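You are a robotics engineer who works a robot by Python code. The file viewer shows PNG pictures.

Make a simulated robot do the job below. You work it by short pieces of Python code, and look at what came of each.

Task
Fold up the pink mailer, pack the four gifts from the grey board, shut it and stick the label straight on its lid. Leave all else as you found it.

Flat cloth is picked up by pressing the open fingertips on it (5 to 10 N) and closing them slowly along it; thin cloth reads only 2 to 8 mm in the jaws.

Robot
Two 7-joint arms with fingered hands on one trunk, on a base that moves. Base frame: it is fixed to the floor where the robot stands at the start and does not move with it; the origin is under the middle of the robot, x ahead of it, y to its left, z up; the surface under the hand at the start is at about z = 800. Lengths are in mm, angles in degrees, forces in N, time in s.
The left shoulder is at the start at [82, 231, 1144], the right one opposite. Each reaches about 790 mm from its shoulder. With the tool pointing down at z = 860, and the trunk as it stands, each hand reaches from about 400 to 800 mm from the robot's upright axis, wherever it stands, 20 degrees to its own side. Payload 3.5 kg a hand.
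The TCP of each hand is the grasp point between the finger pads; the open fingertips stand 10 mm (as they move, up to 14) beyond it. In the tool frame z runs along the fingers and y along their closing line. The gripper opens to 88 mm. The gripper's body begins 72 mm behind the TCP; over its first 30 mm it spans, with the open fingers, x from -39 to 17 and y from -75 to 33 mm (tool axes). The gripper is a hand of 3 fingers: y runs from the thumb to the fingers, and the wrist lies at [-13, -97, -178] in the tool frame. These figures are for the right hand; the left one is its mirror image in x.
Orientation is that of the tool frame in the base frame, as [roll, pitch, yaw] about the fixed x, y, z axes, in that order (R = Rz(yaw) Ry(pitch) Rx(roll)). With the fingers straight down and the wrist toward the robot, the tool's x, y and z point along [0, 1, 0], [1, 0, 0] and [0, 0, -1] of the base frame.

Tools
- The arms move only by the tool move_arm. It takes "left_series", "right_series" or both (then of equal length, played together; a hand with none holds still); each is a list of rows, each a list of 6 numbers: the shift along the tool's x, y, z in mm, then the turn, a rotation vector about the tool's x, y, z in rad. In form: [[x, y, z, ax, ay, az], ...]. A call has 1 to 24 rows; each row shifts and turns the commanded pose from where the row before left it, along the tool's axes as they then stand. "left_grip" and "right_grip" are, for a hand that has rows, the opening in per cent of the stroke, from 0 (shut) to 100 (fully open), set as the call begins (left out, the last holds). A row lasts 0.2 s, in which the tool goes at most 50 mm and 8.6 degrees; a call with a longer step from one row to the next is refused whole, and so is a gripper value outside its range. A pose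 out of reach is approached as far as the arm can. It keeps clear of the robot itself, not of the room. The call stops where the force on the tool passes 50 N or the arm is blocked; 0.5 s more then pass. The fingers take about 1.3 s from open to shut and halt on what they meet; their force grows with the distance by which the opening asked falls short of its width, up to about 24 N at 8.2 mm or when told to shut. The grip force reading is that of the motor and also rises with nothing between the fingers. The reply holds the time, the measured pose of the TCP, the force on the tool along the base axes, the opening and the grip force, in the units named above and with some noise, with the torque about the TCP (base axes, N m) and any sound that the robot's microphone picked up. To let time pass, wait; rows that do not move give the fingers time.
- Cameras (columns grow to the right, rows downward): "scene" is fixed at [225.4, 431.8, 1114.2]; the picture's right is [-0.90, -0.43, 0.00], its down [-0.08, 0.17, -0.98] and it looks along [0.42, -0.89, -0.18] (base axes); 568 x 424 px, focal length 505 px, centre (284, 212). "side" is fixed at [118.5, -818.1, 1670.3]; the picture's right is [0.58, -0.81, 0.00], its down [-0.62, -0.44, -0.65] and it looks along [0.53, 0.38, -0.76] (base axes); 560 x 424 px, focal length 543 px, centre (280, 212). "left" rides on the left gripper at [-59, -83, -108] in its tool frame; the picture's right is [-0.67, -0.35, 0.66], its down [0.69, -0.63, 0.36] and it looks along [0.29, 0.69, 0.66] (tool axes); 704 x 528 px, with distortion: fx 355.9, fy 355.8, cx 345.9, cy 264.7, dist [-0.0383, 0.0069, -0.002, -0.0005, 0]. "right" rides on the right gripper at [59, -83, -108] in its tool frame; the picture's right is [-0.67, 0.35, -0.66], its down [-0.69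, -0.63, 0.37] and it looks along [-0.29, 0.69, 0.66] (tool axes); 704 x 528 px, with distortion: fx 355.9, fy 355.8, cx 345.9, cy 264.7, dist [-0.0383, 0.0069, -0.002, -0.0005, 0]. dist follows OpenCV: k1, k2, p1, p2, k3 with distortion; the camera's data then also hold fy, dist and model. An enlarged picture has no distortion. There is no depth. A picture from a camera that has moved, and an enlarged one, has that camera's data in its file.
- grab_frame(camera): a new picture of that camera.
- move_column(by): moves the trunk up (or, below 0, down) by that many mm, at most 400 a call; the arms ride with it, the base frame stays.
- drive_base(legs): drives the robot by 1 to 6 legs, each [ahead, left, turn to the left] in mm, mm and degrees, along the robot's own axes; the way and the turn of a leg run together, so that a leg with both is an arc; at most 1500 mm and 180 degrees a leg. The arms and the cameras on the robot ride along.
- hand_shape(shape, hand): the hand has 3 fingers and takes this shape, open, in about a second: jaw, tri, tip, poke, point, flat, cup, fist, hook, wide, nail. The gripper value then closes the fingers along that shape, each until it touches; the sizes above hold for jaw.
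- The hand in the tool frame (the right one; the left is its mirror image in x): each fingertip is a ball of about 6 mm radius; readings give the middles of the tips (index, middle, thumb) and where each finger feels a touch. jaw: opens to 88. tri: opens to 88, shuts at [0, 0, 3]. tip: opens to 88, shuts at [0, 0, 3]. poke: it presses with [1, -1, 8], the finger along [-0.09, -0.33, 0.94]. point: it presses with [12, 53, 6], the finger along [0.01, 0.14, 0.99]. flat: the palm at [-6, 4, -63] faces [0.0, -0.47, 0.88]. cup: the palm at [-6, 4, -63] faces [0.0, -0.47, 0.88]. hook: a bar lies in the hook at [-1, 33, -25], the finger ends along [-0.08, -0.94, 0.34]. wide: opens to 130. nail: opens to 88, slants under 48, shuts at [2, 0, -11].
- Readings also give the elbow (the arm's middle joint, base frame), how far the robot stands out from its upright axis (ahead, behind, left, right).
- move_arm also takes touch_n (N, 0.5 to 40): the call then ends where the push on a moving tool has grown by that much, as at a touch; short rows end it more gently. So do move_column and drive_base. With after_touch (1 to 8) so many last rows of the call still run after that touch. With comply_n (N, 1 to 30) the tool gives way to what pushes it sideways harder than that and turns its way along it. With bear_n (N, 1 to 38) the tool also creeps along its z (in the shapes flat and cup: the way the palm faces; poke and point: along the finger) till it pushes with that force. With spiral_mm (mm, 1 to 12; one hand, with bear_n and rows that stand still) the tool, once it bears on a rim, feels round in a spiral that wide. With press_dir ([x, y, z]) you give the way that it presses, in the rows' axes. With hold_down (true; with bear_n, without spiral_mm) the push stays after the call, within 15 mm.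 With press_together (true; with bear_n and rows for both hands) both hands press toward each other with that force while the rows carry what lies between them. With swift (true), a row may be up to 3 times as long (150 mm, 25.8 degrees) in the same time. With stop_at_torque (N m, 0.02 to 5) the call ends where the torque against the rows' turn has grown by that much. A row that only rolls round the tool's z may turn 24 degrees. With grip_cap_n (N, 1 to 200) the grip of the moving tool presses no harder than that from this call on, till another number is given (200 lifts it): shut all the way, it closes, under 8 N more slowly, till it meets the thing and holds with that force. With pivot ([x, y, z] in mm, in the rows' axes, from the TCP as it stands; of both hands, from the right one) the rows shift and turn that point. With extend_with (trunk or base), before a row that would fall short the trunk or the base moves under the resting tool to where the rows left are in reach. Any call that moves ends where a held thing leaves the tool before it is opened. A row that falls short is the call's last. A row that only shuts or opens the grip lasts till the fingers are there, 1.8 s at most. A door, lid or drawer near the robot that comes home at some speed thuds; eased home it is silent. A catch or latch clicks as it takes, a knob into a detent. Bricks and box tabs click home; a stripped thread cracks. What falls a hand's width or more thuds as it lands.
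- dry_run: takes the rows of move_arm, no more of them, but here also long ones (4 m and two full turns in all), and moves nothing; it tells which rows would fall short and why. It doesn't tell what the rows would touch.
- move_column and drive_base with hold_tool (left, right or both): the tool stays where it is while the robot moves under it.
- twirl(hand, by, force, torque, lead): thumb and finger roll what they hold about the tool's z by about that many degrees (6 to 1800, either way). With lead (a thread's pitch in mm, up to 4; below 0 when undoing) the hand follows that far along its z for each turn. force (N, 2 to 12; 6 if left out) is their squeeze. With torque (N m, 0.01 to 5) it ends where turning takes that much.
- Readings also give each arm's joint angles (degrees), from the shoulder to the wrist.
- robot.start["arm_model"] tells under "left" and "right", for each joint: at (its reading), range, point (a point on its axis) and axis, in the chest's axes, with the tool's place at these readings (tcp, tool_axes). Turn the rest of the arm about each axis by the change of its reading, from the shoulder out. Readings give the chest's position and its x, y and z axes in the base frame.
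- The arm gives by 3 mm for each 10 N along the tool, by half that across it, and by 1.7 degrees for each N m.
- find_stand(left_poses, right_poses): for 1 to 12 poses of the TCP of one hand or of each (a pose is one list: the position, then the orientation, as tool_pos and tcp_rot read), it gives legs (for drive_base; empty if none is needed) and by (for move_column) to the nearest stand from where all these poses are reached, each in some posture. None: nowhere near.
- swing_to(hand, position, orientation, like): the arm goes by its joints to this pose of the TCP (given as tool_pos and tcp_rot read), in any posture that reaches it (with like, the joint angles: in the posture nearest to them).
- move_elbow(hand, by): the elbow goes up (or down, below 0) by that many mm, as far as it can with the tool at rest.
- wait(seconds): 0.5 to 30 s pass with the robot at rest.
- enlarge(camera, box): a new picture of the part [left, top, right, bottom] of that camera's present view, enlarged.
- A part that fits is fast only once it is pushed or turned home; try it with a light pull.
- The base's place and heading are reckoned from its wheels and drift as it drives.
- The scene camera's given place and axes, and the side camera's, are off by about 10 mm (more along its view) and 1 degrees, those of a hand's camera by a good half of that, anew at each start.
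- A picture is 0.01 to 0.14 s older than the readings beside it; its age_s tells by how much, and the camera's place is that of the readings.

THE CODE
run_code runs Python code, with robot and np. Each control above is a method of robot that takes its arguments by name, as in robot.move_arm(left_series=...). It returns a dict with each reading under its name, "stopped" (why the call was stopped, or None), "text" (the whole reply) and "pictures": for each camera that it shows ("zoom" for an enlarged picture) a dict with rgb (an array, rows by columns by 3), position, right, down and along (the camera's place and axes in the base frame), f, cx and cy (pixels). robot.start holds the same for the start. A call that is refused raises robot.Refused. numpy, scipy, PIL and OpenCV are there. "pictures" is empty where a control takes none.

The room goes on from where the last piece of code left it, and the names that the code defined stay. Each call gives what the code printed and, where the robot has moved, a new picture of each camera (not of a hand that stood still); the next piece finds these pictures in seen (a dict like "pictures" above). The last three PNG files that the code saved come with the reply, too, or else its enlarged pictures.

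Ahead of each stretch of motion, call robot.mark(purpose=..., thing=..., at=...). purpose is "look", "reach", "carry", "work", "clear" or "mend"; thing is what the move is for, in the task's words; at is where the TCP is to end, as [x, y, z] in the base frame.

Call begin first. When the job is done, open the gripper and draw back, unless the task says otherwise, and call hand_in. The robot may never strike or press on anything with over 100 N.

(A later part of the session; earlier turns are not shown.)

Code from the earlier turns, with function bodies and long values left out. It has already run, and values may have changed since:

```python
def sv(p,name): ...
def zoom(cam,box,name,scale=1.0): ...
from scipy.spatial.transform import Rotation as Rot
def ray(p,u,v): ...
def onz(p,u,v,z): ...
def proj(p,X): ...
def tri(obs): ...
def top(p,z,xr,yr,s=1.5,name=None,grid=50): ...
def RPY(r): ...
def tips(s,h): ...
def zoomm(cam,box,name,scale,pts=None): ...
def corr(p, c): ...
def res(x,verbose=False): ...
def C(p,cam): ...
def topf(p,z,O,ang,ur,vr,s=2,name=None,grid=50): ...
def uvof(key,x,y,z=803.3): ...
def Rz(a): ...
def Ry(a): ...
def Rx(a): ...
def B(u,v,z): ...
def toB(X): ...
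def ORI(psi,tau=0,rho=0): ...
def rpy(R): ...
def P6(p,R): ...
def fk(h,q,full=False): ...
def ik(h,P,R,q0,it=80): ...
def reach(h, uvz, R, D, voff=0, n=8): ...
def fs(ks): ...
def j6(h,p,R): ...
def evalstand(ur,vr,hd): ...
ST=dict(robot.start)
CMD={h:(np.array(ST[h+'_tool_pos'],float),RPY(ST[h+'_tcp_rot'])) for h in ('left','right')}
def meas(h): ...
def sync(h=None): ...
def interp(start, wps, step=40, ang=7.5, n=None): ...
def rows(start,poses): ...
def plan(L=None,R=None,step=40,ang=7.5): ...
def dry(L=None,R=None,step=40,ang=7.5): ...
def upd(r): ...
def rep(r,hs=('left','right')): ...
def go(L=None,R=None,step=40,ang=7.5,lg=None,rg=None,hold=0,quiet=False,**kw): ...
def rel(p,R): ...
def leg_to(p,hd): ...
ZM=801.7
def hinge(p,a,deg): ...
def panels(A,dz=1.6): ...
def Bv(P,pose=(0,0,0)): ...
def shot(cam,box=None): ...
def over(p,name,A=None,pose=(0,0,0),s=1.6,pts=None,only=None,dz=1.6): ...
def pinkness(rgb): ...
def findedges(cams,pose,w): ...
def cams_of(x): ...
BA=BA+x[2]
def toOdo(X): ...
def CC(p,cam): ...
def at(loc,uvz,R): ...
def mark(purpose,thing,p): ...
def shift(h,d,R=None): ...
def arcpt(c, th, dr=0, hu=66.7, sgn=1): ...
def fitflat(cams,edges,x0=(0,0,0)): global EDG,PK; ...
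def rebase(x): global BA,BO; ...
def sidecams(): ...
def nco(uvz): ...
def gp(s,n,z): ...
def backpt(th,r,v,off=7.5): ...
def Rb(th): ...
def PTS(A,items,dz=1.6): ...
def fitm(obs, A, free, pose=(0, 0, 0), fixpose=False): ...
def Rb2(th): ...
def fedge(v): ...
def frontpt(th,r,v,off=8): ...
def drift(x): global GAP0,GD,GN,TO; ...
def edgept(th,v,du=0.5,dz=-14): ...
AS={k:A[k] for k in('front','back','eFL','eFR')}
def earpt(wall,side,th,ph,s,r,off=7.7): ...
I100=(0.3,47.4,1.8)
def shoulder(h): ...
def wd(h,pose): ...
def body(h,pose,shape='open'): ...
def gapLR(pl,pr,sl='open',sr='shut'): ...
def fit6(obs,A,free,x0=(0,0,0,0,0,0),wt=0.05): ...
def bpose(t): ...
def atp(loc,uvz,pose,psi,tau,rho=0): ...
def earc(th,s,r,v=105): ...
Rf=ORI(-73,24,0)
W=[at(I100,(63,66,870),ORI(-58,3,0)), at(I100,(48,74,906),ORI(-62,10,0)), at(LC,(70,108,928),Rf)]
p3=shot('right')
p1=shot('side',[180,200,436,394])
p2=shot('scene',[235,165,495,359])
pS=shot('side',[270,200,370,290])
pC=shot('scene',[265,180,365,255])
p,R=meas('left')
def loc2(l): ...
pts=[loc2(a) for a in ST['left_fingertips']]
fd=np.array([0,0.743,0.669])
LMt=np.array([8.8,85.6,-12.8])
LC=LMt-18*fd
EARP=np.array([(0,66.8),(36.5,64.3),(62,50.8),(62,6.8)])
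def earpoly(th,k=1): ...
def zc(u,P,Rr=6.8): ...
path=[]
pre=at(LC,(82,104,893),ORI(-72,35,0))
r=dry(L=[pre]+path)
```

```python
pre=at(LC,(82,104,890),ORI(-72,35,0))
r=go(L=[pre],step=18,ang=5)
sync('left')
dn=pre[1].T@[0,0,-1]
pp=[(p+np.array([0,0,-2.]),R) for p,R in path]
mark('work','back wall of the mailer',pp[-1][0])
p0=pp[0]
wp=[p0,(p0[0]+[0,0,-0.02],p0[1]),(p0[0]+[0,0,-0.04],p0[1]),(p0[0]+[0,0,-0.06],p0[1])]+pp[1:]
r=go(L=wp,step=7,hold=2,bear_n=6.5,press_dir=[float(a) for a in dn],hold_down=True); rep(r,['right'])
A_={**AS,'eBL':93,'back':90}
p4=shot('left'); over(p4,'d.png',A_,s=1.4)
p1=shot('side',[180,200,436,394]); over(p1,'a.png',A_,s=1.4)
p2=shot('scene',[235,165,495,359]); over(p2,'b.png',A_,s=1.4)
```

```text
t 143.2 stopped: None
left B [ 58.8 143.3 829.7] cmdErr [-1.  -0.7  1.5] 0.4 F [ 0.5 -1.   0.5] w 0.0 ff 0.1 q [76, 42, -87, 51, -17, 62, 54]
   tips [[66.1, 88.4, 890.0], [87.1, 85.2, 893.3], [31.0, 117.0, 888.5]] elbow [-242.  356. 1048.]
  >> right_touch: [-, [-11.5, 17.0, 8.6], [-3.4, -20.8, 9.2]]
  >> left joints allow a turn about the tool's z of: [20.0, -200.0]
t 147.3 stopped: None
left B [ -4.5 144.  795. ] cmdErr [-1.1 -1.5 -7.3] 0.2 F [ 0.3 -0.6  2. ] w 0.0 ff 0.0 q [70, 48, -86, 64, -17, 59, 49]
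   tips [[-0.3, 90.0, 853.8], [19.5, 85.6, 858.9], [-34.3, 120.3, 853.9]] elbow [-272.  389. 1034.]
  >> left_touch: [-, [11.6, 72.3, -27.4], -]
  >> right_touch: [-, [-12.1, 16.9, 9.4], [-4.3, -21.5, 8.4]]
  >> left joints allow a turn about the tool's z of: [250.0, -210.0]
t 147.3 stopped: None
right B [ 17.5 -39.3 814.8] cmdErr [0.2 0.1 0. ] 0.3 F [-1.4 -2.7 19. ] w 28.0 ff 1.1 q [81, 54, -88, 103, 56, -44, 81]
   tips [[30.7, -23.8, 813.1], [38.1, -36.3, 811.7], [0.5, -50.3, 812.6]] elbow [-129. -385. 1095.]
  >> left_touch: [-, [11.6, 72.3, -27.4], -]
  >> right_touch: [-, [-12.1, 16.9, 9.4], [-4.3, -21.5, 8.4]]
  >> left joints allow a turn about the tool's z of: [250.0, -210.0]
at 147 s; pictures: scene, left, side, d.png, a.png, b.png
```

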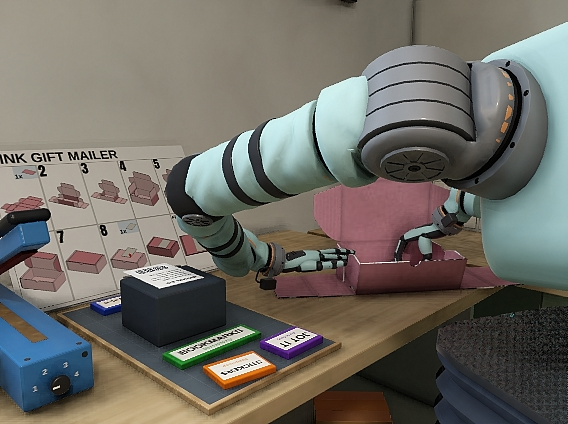

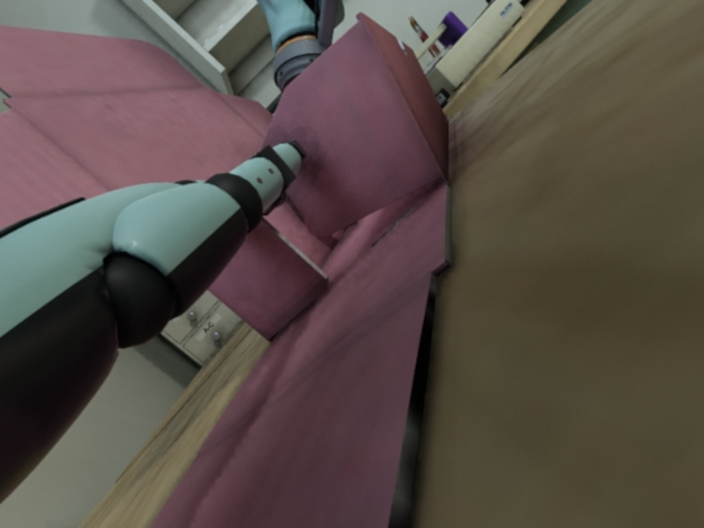

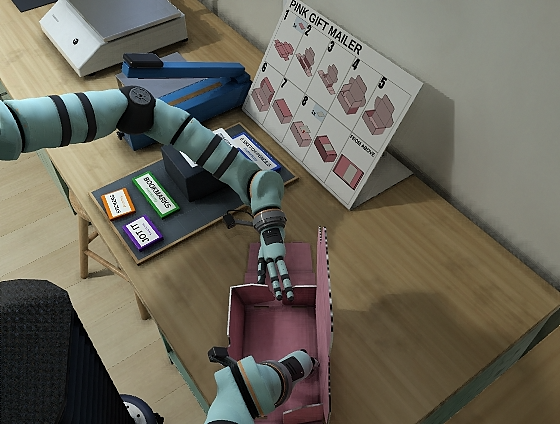

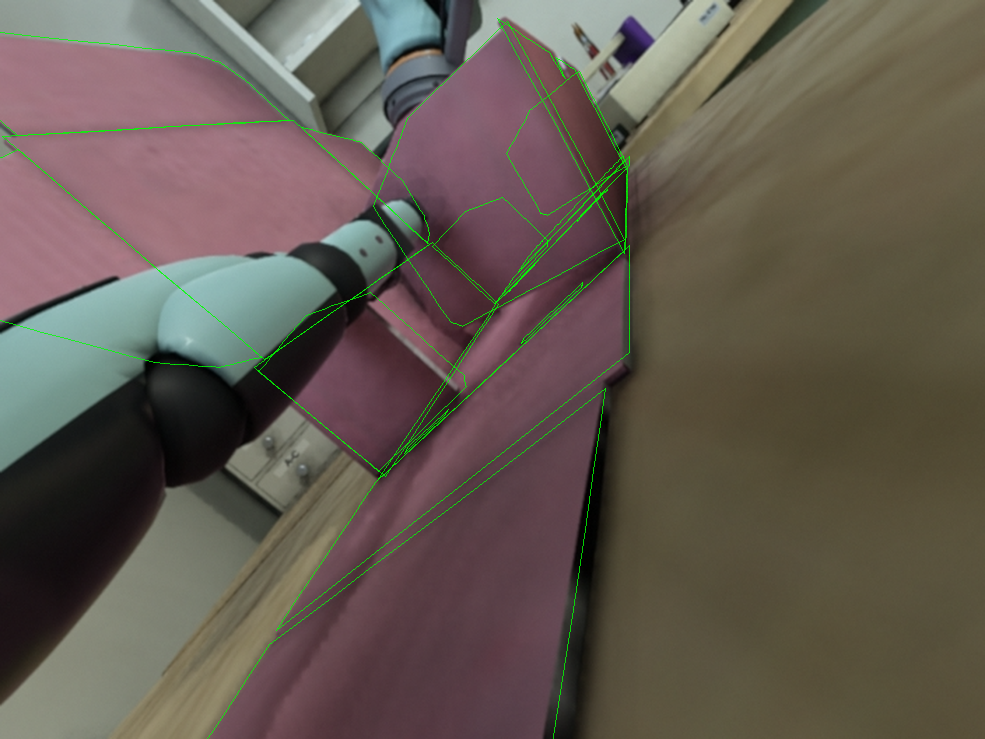

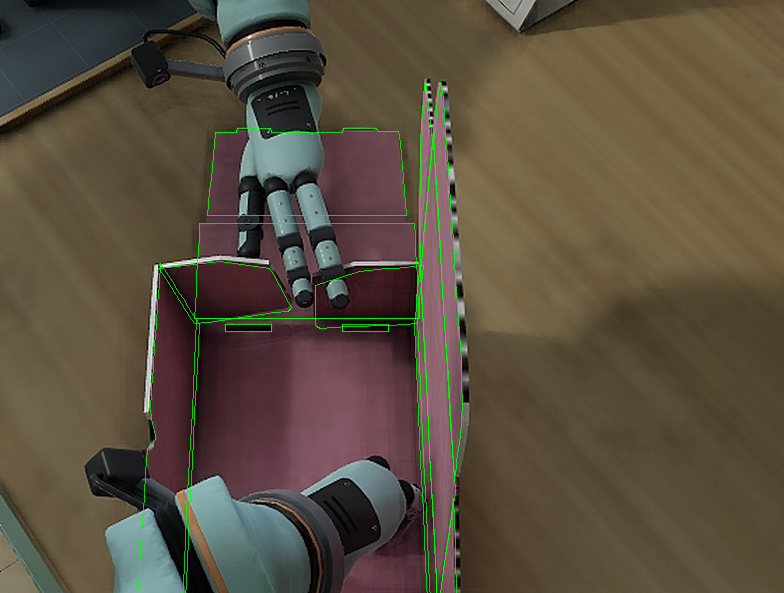

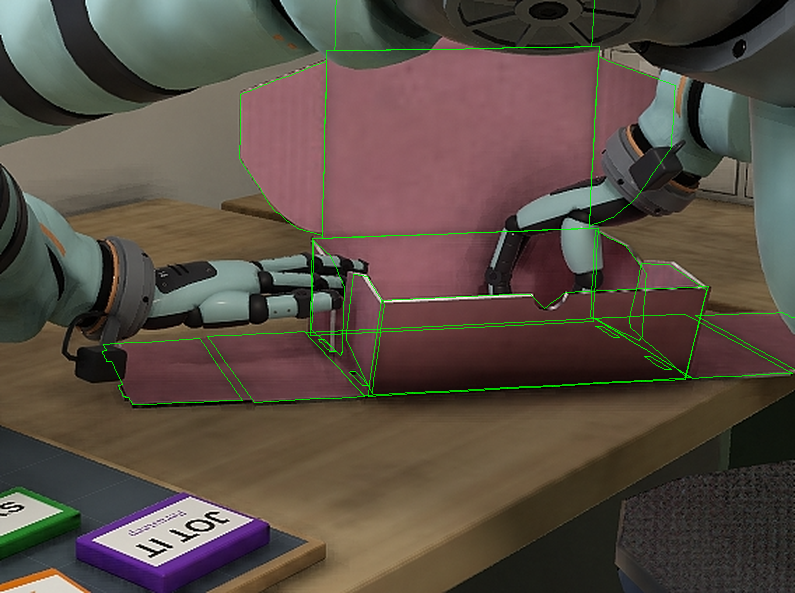

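```python
r=robot.wait(seconds=0.5); upd(r); rep(r); print(ST['left_fingertips']); print([l for l in r['text'].split('\n') if 'press' in l or 'moment' in l])
pS=shot('side',[220,250,340,340]); pC=shot('scene',[275,225,385,305])
A_={**AS,'eBL':89,'back':90}
over(pS,'a.png',A_,s=1.6,pts=tips(ST,'left'),only=['eFL','eBL']); over(pC,'b.png',A_,s=1.6,pts=tips(ST,'left'),only=['eFL','eBL'])
p3=shot('right'); over(p3,'c.png',A_,s=1.4)
```

```text
t 147.8 stopped: None
left B [ -3.7 145.8 792.8] cmdErr [ 0.7  1.8 -2.2] 0.0 F [-0.2  0.1  1.9] w 0.0 ff 0.1 q [70, 48, -86, 64, -17, 59, 48]
   tips [[0.5, 91.8, 851.6], [20.0, 86.6, 857.8], [-33.5, 122.1, 851.7]] elbow [-276.  393. 1032.]
right B [ 17.5 -39.3 814.8] cmdErr [0.2 0.1 0. ] 0.3 F [-0.1 -1.8 20. ] w 28.0 ff 0.7 q [81, 54, -88, 103, 56, -44, 81]
   tips [[30.7, -23.8, 813.1], [38.1, -36.3, 811.7], [0.5, -50.3, 812.6]] elbow [-129. -385. 1095.]
  >> left_touch: [-, [12.3, 73.0, -27.7], -]
  >> right_touch: [-, [-12.0, 17.0, 8.1], [-4.3, -21.3, 9.0]]
[[-8.8, 77.5, -17.3], [8.9, 89.0, -16.7], [-34.5, 46.9, -39.1]]
['left_still pressing with: 6.5', 'left_moment: [-0.15, 0.03, -0.01]', 'right_still pressing with: 20', 'right_moment: [0.02, 0.29, 0.05]']
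at 148 s; pictures: scene, side, a.png, b.png, c.png
```

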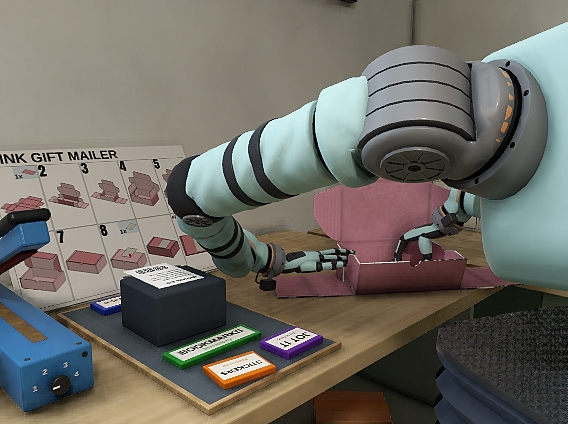

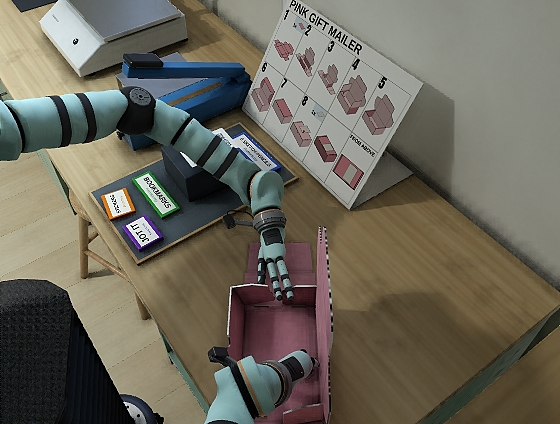

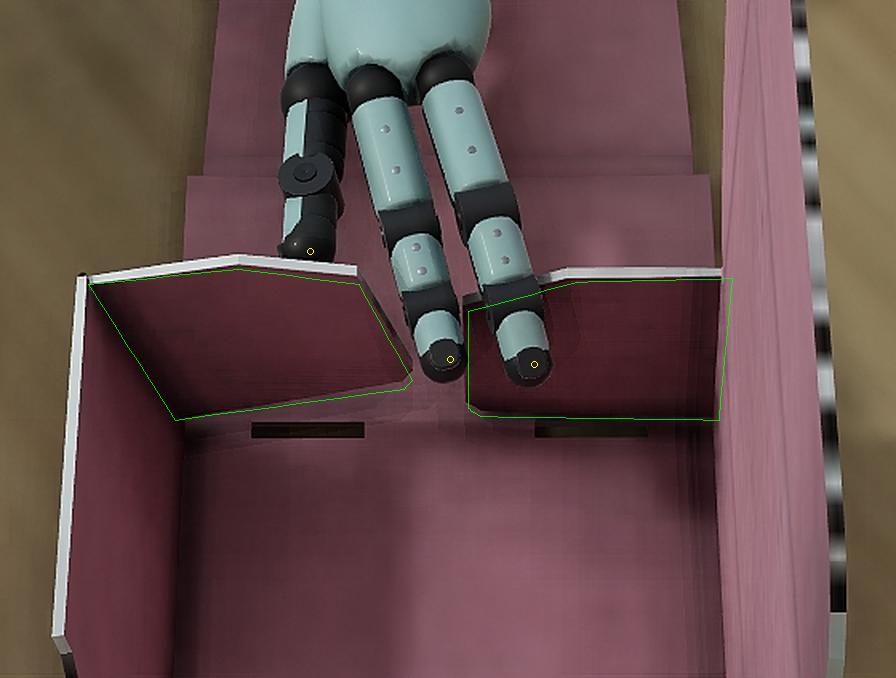

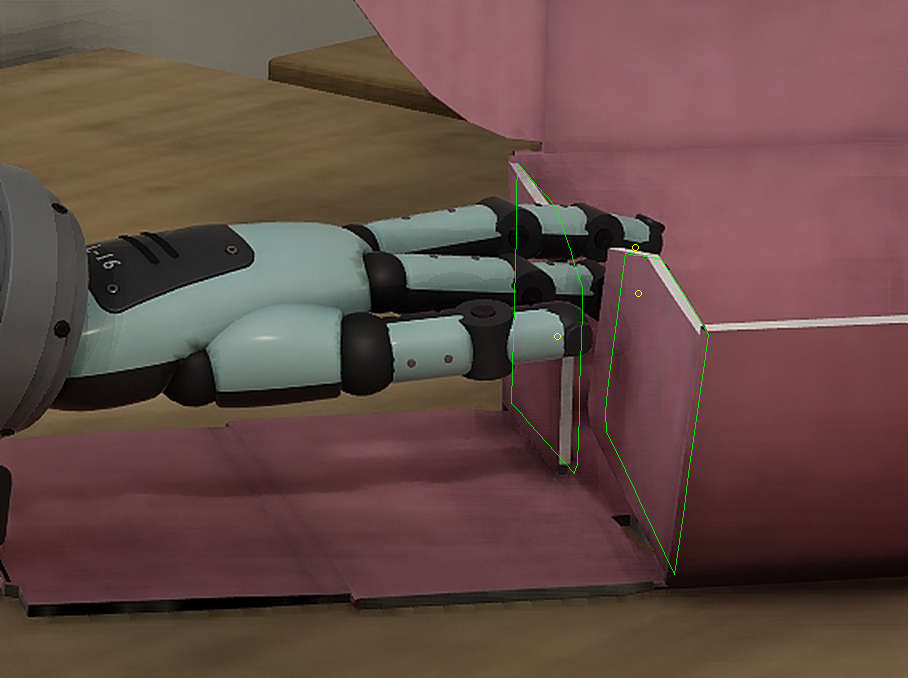

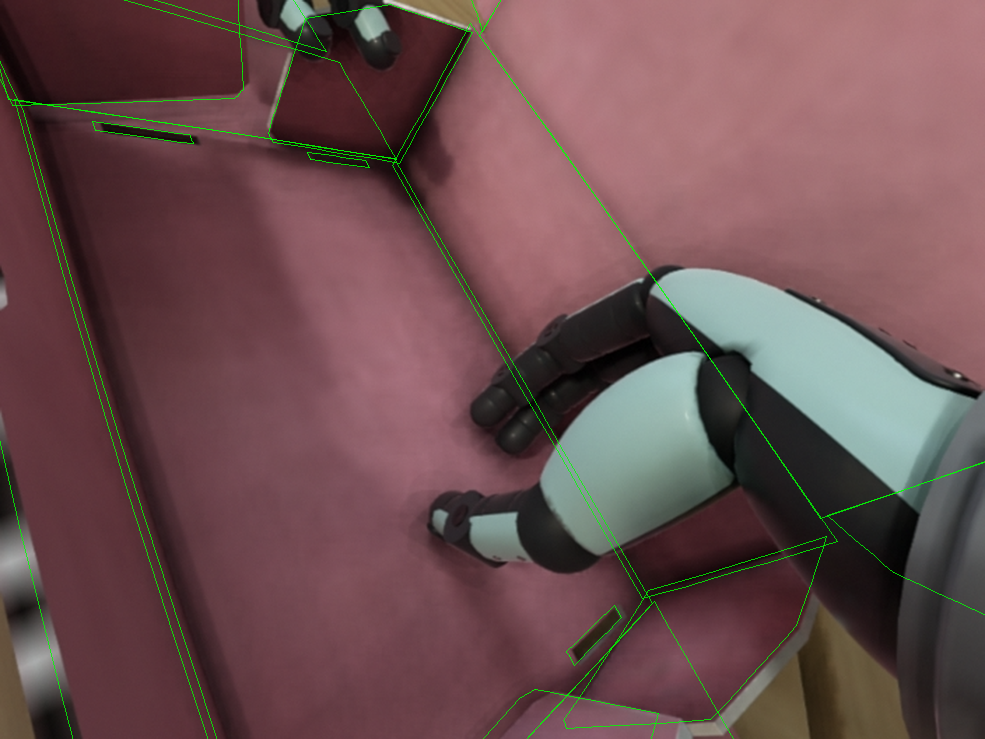

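```python
AS.update(eBL=88,back=91)
sync('left'); p,R=CMD['left']; c0=toB(p+R@LC); print('LC rest',c0)
def flatR(psi,tau,roll):
    R0_=ORI(psi,tau,0); ax=Rz(BA+psi)@np.array([1.,0,0])
    return Rot.from_rotvec(ax*np.radians(-roll)).as_matrix()@R0_
LI=np.array([-9.2,78.7,-18.4])
Rr=flatR(-77,34,30); P=at(LC,(c0[0]-3,c0[1],c0[2]+3),Rr)
for nm,l in (('mid',LMt),('idx',LI),('thumb',(-36,46,-38)),('cam',(-59,-83,-108))): print(nm,toB(P[0]+Rr@np.array(l,float)).round(1))
r=dry(L=[P])
```

```text
LC rest [ 15.5 104.5 854.7]
mid [ 15.2  86.8 855.6]
idx [ -1.6  92.  865.3]
thumb [-33.7 123.7 876.9]
cam [-92.9 259.9 876.2]
every row is in reach
left fingertips at the last pose, as now bent (base frame): [[523.0, -533.0, 862.0], [530.0, -553.0, 859.0], [533.0, -491.0, 876.0]]
at 148 s; pictures: scene, side
```

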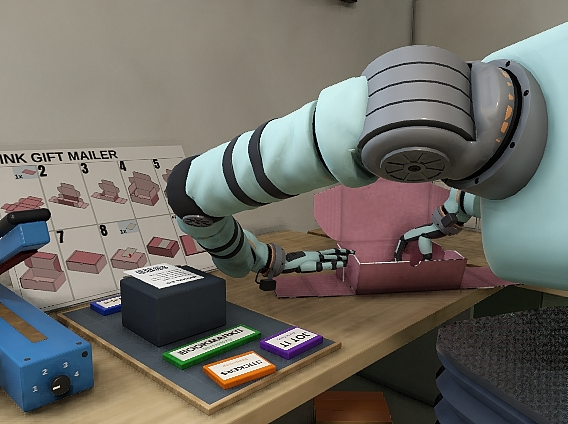

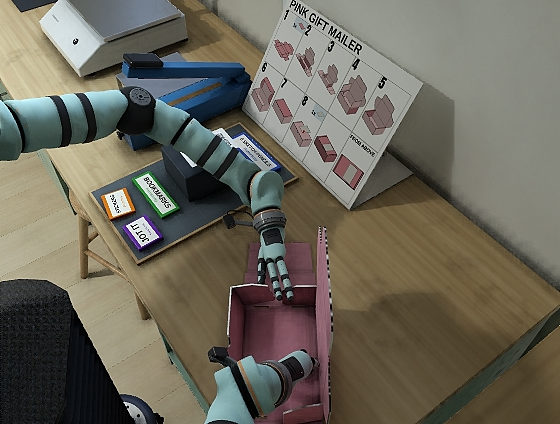

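```python
W=[at(LC,(c0[0]-3*t,c0[1],c0[2]+3*t),flatR(-76-t,35-t,30*t)) for t in (0.2,0.4,0.6,0.8,1)]
mark('work','back left ear of the mailer',W[-1][0])
r=go(L=W,hold=2); print(ST['left_fingertips'],[l for l in r['text'].split('\n') if 'press' in l or 'moment' in l])
pS=shot('side',[220,250,340,340]); pC=shot('scene',[275,225,385,305])
over(pS,'a.png',AS,s=1.6,pts=tips(ST,'left'),only=['eFL','eBL']); over(pC,'b.png',AS,s=1.6,pts=tips(ST,'left'),only=['eFL','eBL'])
```

```text
t 149.5 stopped: None
left B [-35.1 139.1 808.2] cmdErr [-0.1 -1.5 -1.1] 0.5 F [-0.4  0.   2. ] w 0.0 ff 0.0 q [75, 45, -95, 57, -18, 76, 70]
   tips [[-2.8, 90.3, 862.6], [15.2, 86.2, 856.5], [-32.3, 122.2, 876.2]] elbow [-255.  373. 1044.]
  >> left_touch: [-, [14.1, 73.8, -29.2], -]
  >> right_touch: [-, [-11.7, 17.0, 9.0], [-3.8, -20.6, 9.2]]
  >> left joints allow a turn about the tool's z of: [20.0, -90.0]
[[-8.8, 77.5, -17.3], [8.6, 85.8, -15.3], [-34.5, 46.9, -39.1]] ['left_moment: [-0.16, -0.05, -0.04]', 'right_still pressing with: 20', 'right_moment: [0.0, 0.29, 0.0]']
at 150 s; pictures: scene, left, side, a.png, b.png
```

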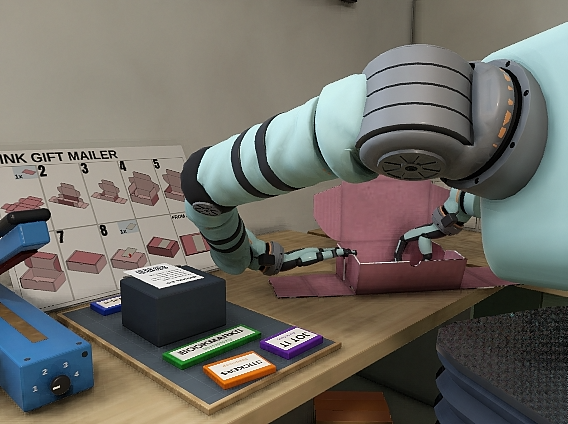

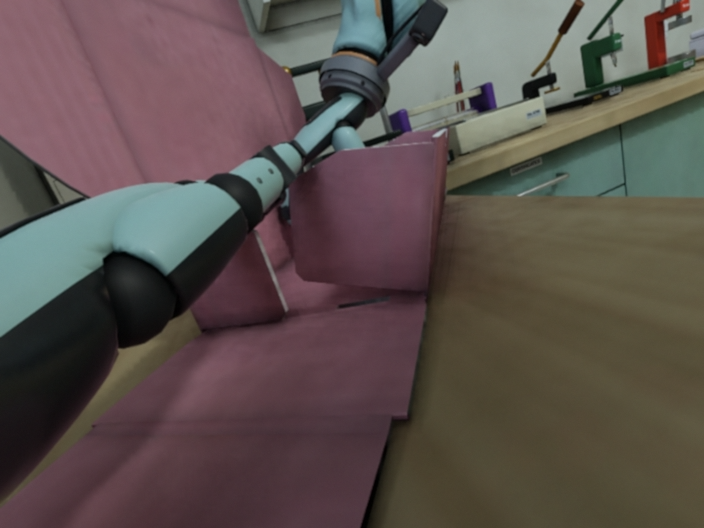

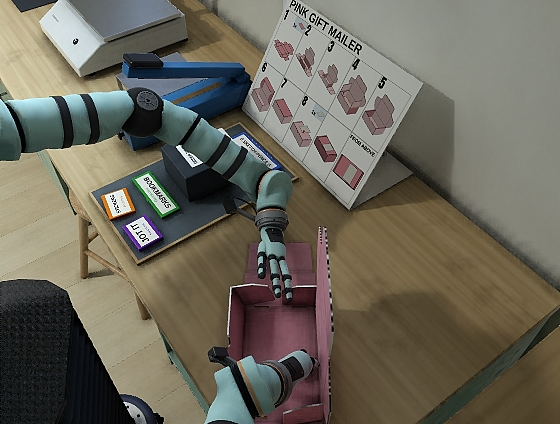

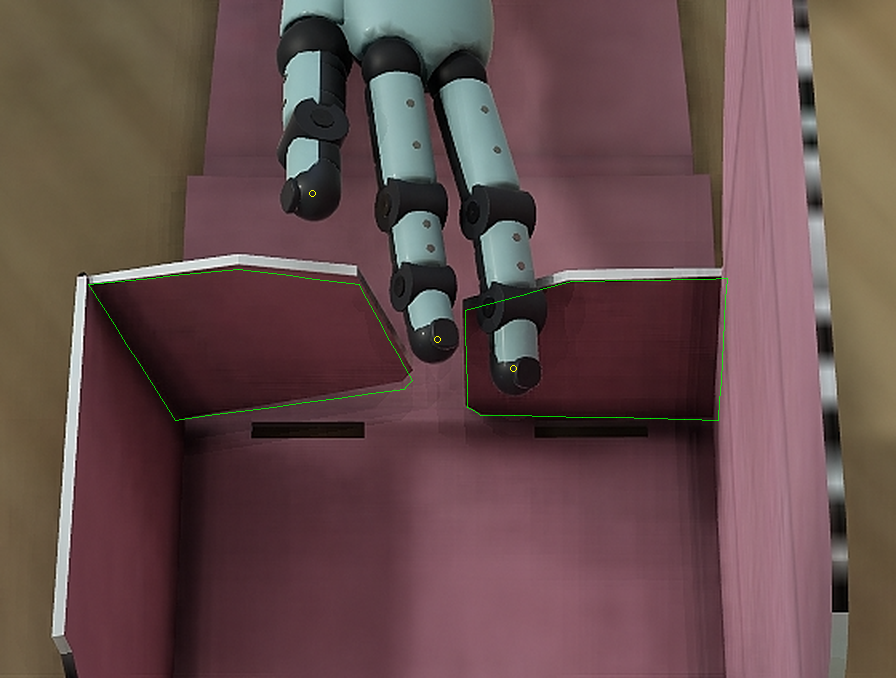

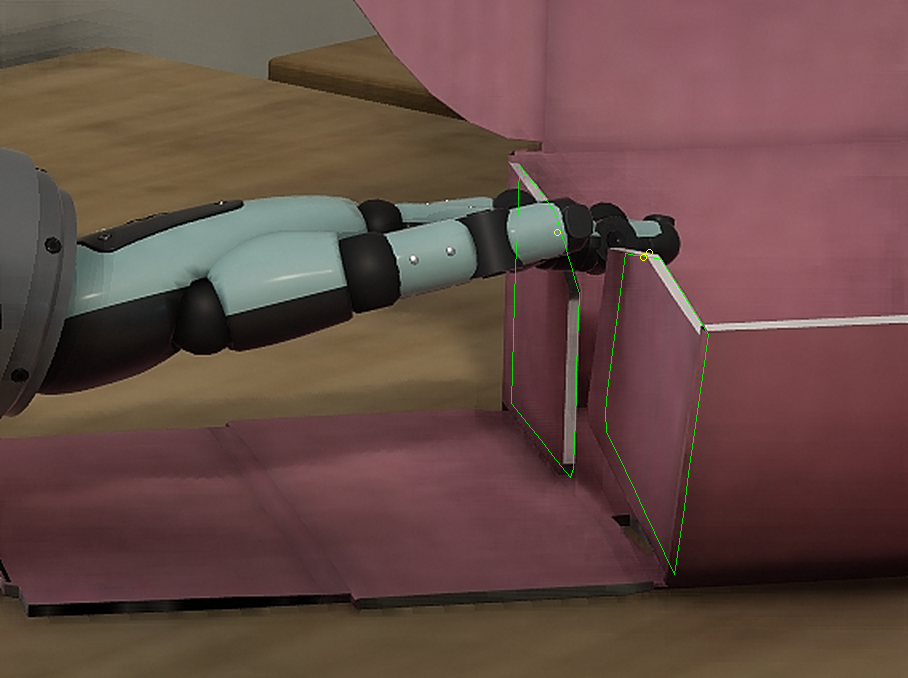

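```python
sync('right')
JP=(0,-3.5,2.5); Rp=ORI(0,10,12)
W=[shift('right',(-3,0,22)),at(JP,(-15,-38,875),ORI(22,6,11)),at(JP,(-55,-37,900),ORI(8,9,12)),at(JP,(-85,-36,888),Rp)]
r=dry(R=W+[at(JP,(-78.5,-36,843),Rp)])
mark('reach','front wall of the mailer',at(JP,(-78.5,-36,843),Rp)[0])
r=go(R=W,rg=50,step=24,ang=7)
p3=shot('right'); over(p3,'c.png',AS,s=1.4)
p1=shot('side',[180,230,436,424]); over(p1,'a.png',AS,s=1.4)
```

```text
every row is in reach
right fingertips at the last pose, as now bent (base frame): [[394.0, -557.0, 837.0], [382.0, -564.0, 835.0], [367.0, -527.0, 831.0]]
t 151.8 stopped: None
right B [-81.8 -35.1 881.2] cmdErr [ 0.1  1.4 -9.8] 0.4 F [ 0.2 -0.4 -0.3] w 42.3 ff 0.2 q [81, 48, -83, 134, 63, -115, 157]
   tips [[-53.3, -28.6, 883.2], [-54.0, -43.2, 880.9], [-109.8, -34.1, 873.3]] elbow [-122. -355. 1081.]
  >> left_touch: [-, [12.8, 70.3, -26.3], -]
  >> right joints allow a turn about the tool's z of: [10.0, -260.0]
at 152 s; pictures: scene, right, side, c.png, a.png
```

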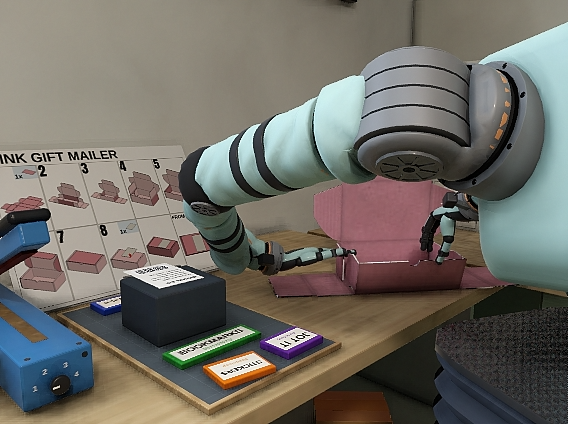

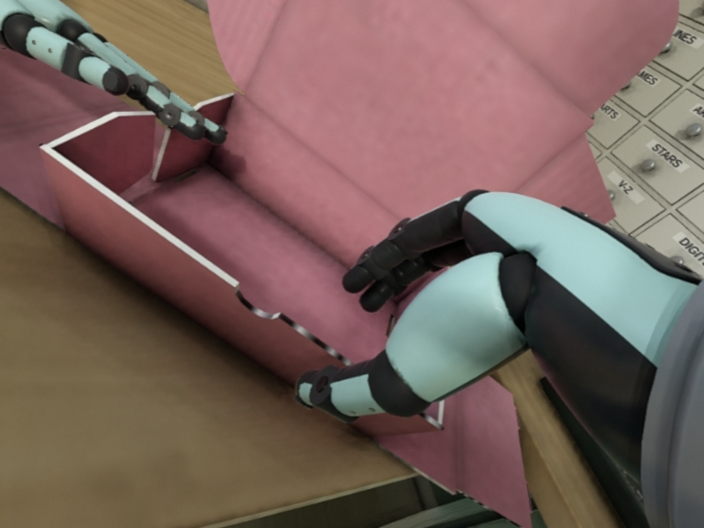

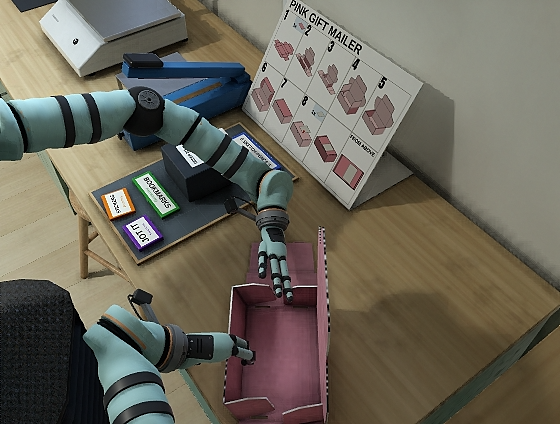

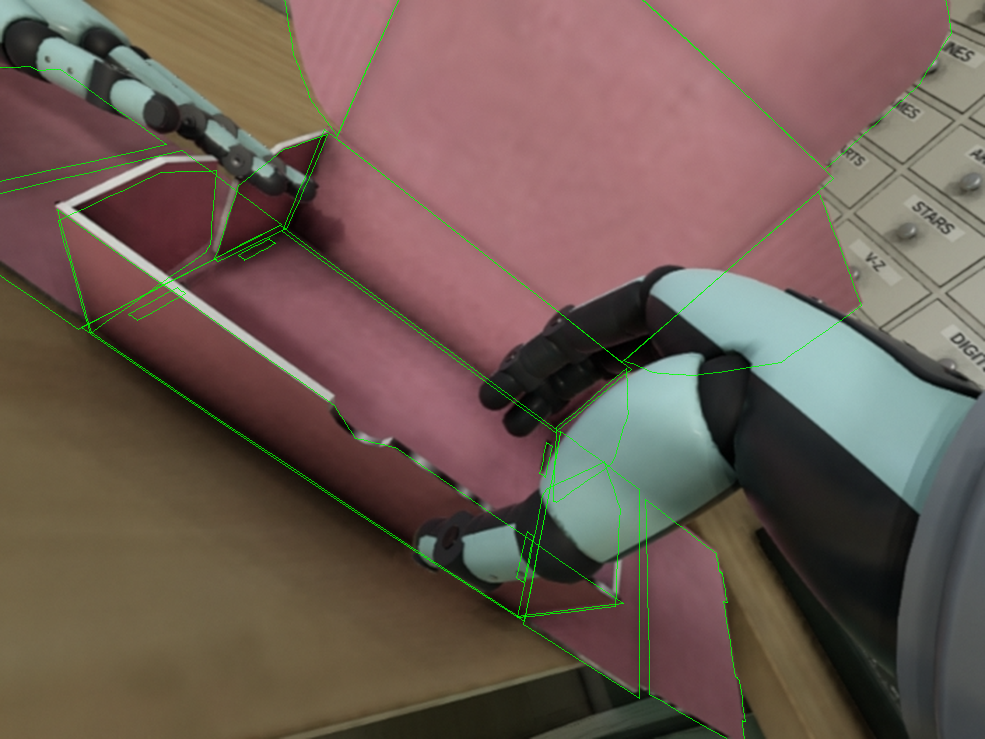

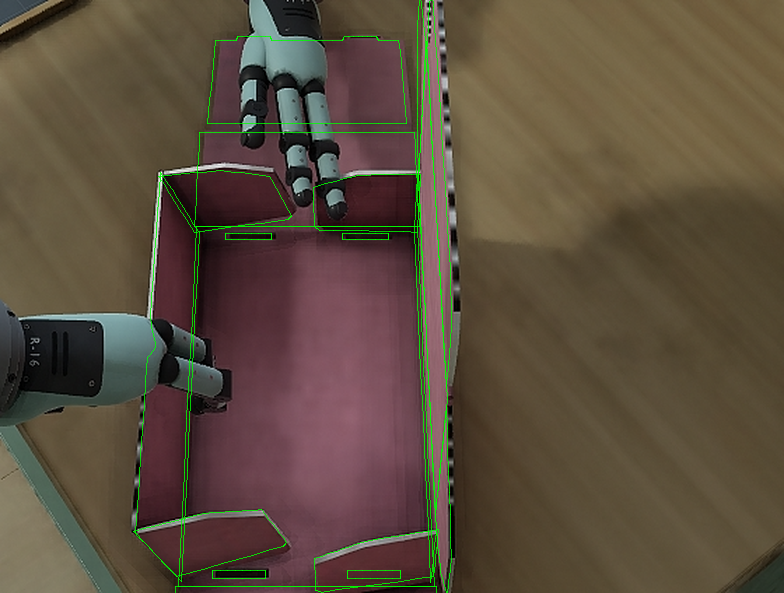

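```python
sync('right')
P=at(JP,(-77.5,-36,843),Rp)
r=go(R=[P],rg=28,step=14,quiet=True)
r=go(R=[P],rg=0)
dn=Rp.T@[0,0,-1]
W=[shift('right',(0,0,-3)),shift('right',(0,0,-3.02)),shift('right',(0,0,-3.04)),shift('right',(5,0,-2)),shift('right',(9,0,-1.6)),shift('right',(12.5,0,-1.5))]
mark('work','front wall of the mailer',W[-1][0])
r=go(R=W,hold=2,bear_n=8,press_dir=[float(a) for a in dn],hold_down=True); rep(r,['left'])
A_={**AS,'front':90}
p3=shot('right'); over(p3,'c.png',A_,s=1.4)
pS=shot('side',[220,250,340,340]); pC=shot('scene',[275,225,385,305])
over(pS,'a.png',A_,s=1.6,pts=tips(ST,'left'),only=['eFL','eBL','slot']); over(pC,'b.png',A_,s=1.6,pts=tips(ST,'left'),only=['eFL','eBL'])
```

```text
t 154.5 stopped: None
right B [-76.6 -38.2 846.6] cmdErr [-2.1 -1.7  0.6] 0.2 F [1.3 0.5 0.4] w 0.7 ff 23.7 q [78, 47, -86, 130, 55, -109, 154]
   tips [[-71.8, -32.6, 844.9], [-70.3, -46.2, 843.8], [-82.2, -38.0, 842.6]] elbow [-124. -359. 1064.]
  >> left_touch: [-, [12.5, 71.0, -30.8], -]
  >> right_touch: [[5.8, 0.7, 3.3], [-9.4, 0.7, 3.1], [0.4, -2.8, 1.6]]
  >> right joints allow a turn about the tool's z of: [20.0, -280.0]
t 156.6 stopped: None
right B [-63.7 -36.3 846.9] cmdErr [-1.8  0.2  2.4] 0.3 F [-1.3 -1.4  7.5] w 0.0 ff 24.3 q [78, 48, -86, 128, 54, -106, 151]
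   tips [[-58.9, -30.7, 845.2], [-59.9, -45.7, 842.2], [-68.3, -34.6, 844.8]] elbow [-126. -359. 1065.]
  >> left_touch: [-, [14.2, 71.0, -30.8], -]
  >> right_touch: [[5.3, 0.7, 3.4], [-9.5, 0.5, 2.7], [-0.7, -1.6, 2.1]]
  >> right joints allow a turn about the tool's z of: [20.0, -280.0]
t 156.6 stopped: None
left B [-33.4 138.7 809.9] cmdErr [ 1.6 -1.9  0.6] 0.3 F [-1.1 -0.1  3.2] w 0.0 ff 0.0 q [75, 45, -95, 57, -18, 76, 70]
   tips [[-1.6, 89.1, 864.6], [19.3, 83.9, 860.1], [-30.5, 122.0, 877.9]] elbow [-254.  372. 1043.]
  >> left_touch: [-, [14.2, 71.0, -30.8], -]
  >> right_touch: [[5.3, 0.7, 3.4], [-9.5, 0.5, 2.7], [-0.7, -1.6, 2.1]]
  >> right joints allow a turn about the tool's z of: [20.0, -280.0]
at 157 s; pictures: scene, right, side, c.png, a.png, b.png
```

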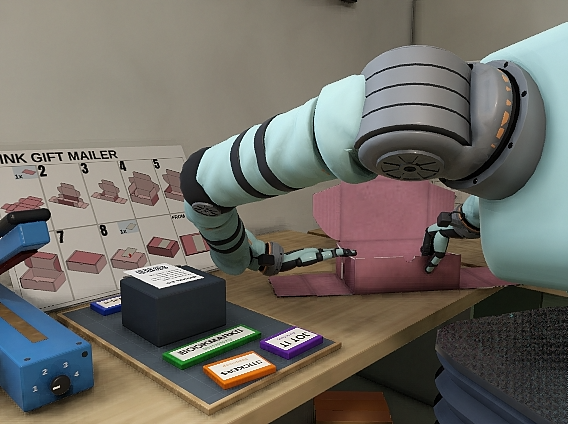

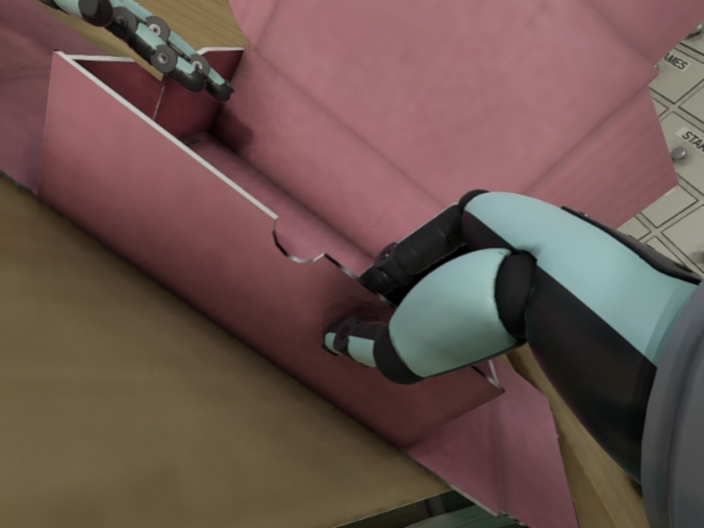

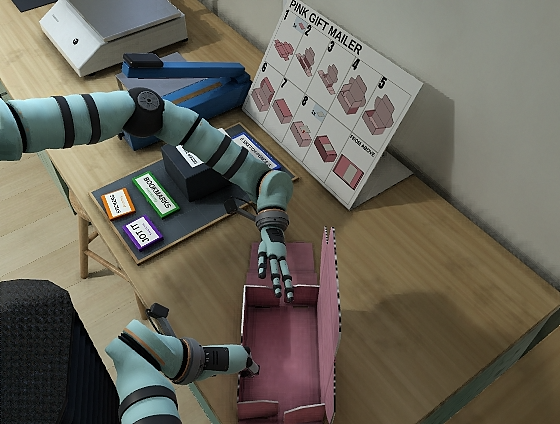

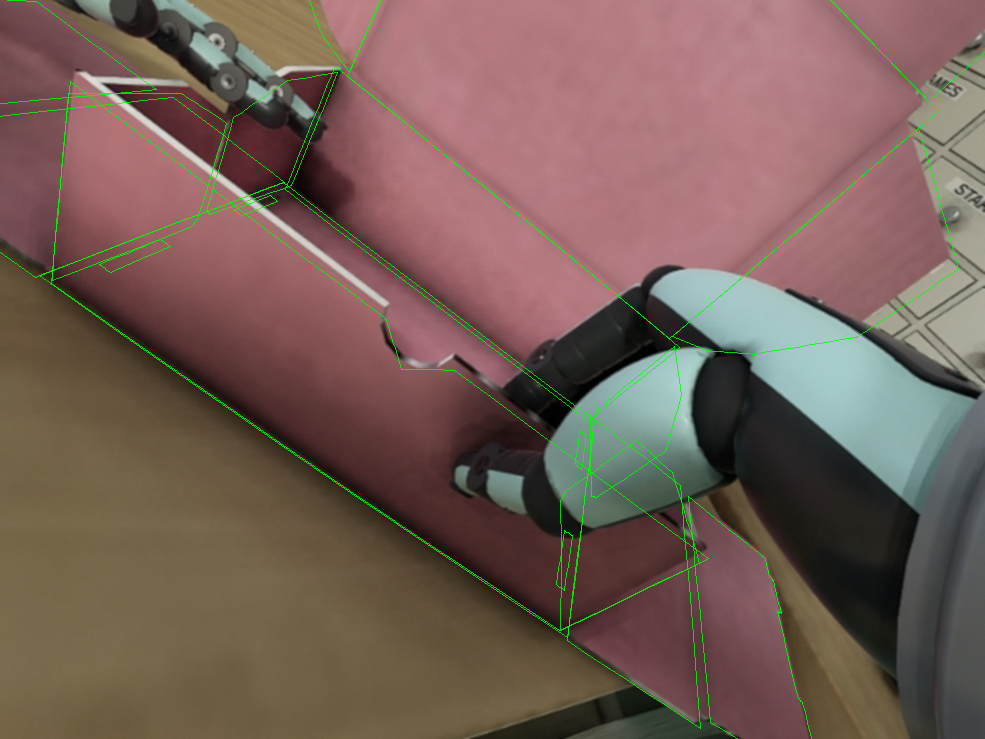

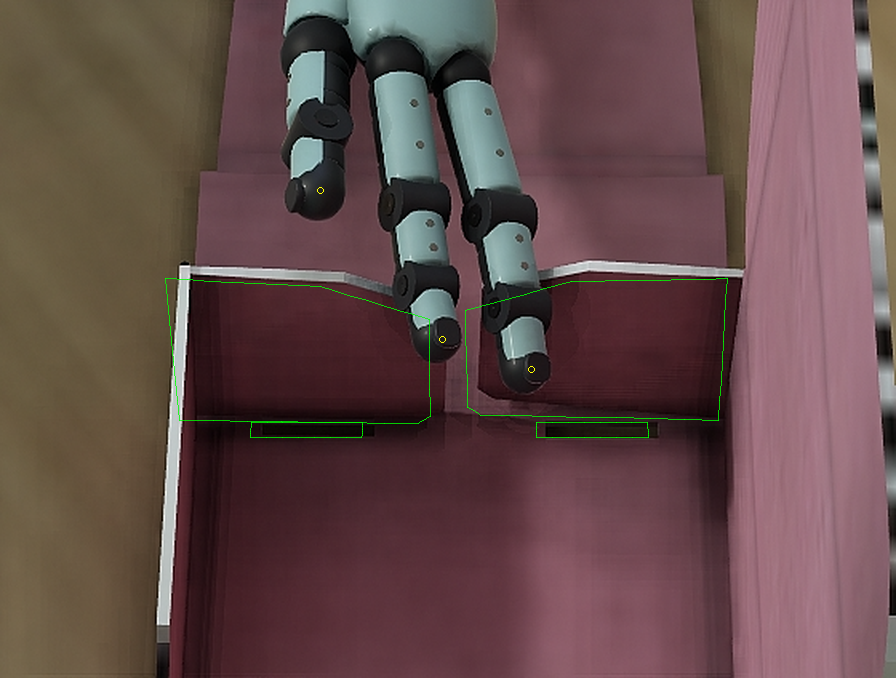

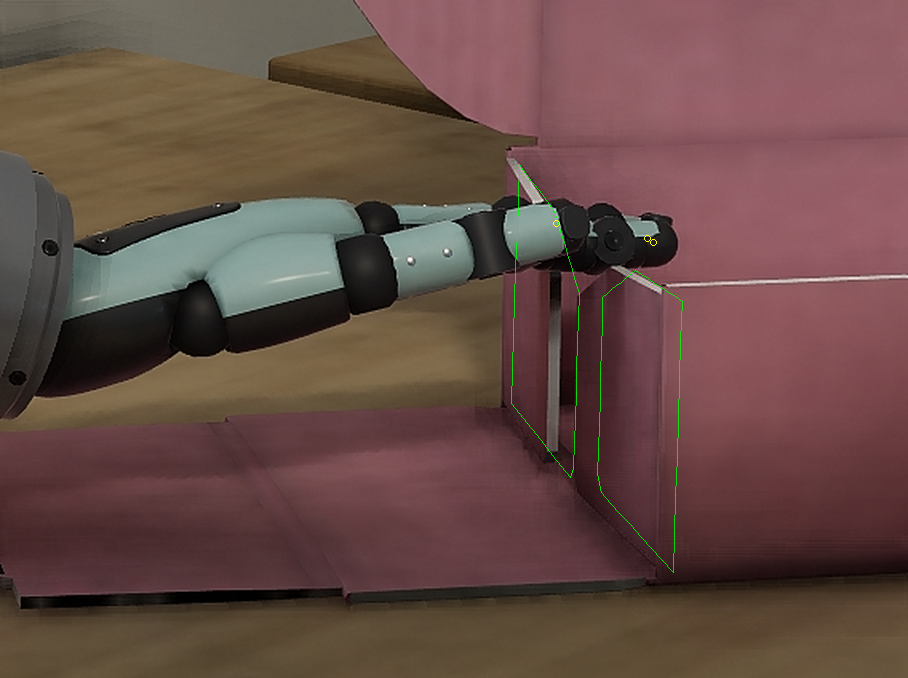

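```python
p1=shot('side',[180,230,436,424])
obs=[(pS,1.6,[(('floor',-35.35,101.55),(318.5,430)),(('floor',35.35,101.55),(602,429)),(('front',-135.3,105,0),(184,266)),(('oL',-68,177.3),(201,172)),(('oL',68,177.3),(724,175)),(('back',135.5,105,0),(743,271)),(('eFL',-131,141.5,0),(344,276)),(('eBL',131,141.5,0),(590,265))]),
(p3,1.4,[(('front',-135.3,11.2,0),(387,304)),(('front',-135.3,105,0),(80,72)),(('front',-135.3,-105,0),(704,548)),(('oR',68,-177.3),(689,497))]),
(pC,1.6,[(('front',-135.3,105,0),(663,287)),(('oL',-68,177.3),(343,592)),(('oL',68,177.3),(227,417)),(('eBL',73.5,167,0),(553,457))])]
x,A=fit6(obs,{**AS,'front':91},['front','back','eFL','eBL'],(2,0,0,0,0,0),wt=3)
over(p1,'a.png',A,pose=x[:3],s=1.4); over(p3,'c.png',A,pose=x[:3],s=1.4)
```

```text
pose [0.02, 0.5, -1.09, -0.03, 0.04, 0.34] {'front': 93.2, 'back': 89.4, 'eFL': 88.5, 'eBL': 85.4} res [1.1, 0.4, 1.6, 0.6, 0.8, 0.4, 0.3, 0.5, 1.6, 1.1, 2.0, 5.0, 0.7, 0.6, 0.8, 0.2]
at 157 s; pictures: a.png, c.png
```

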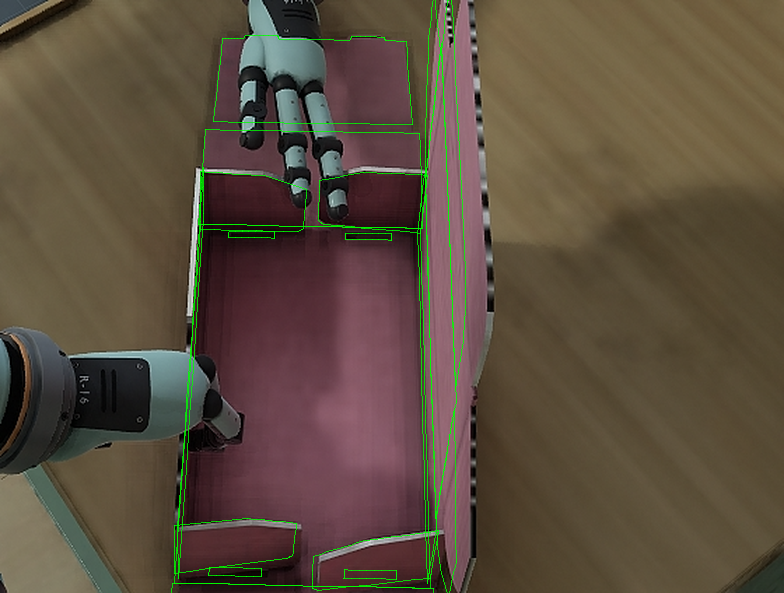

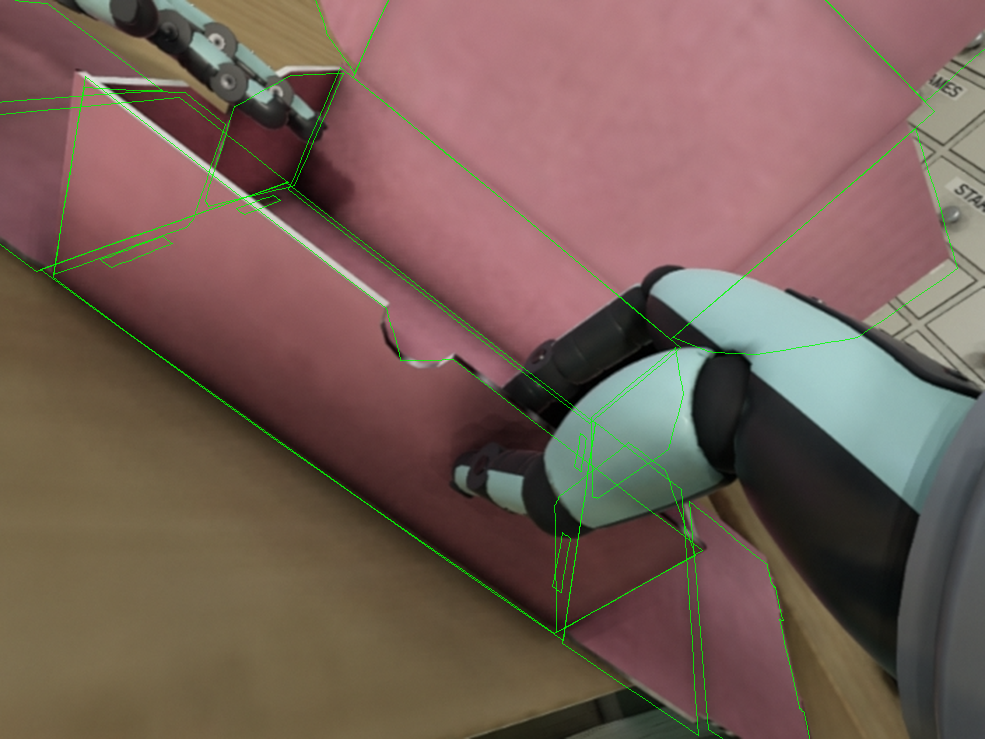

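```python
rebase(x[:3]); AS.update(front=91,back=90.5,eFL=88.5,eBL=86)
sync('left'); p,R=CMD['left']; c0=toB(p+R@LC); print('LC rest',c0)
c1=np.array([9.0,c0[1]+1.5,853.5])
W=[at(LC,c0+(c1-c0)*np.array([min(1,1.4*t),t,t]),flatR(-76-8*t,34-t,30*(1-t))) for t in (0.2,0.4,0.6,0.8,1)]
print(round(wd('left',W[-1])),toB(W[-1][0]+W[-1][1]@LI),toB(W[-1][0]+W[-1][1]@LMt))
r=dry(L=W)
mark('work','left ears of the mailer',W[-1][0])
r=go(L=W,hold=1); print(ST['left_fingertips'])
pS=shot('side',[220,250,340,340]); pC=shot('scene',[275,225,385,305])
over(pS,'a.png',AS,s=1.6,pts=tips(ST,'left'),only=['eFL','eBL','slot']); over(pC,'b.png',AS,s=1.6,pts=tips(ST,'left'),only=['eFL','eBL'])
```

```text
LC rest [ 11.7 102.  858.4]
564 [ -8.   92.7 851.6] [ 10.9  85.8 850.7]
every row is in reach
left fingertips at the last pose, as now bent (base frame): [[522.0, -528.0, 849.0], [526.0, -549.0, 854.0], [536.0, -485.0, 851.0]]
t 158.4 stopped: None
left B [ -7.  150.3 791.7] cmdErr [-2.3  1.  -1.6] 0.5 F [ 0.4 -0.7  3.9] w 80.7 ff 0.0 q [74, 43, -89, 52, -25, 75, 44]
   tips [[-9.8, 95.5, 854.4], [7.5, 85.7, 857.0], [-39.0, 128.9, 850.3]] elbow [-262.  361. 1032.]
  >> left_touch: [[-12.5, 69.8, -32.1], [10.3, 67.5, -30.8], -]
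  >> right_touch: [[5.0, 0.7, 2.7], [-10.1, 0.9, 1.6], [-0.5, -1.8, 2.3]]
  >> left joints allow a turn about the tool's z of: [30.0, -210.0]
[[-9.1, 79.7, -22.6], [7.0, 90.9, -18.5], [-34.5, 46.9, -39.1]]
at 158 s; pictures: scene, left, side, a.png, b.png
```

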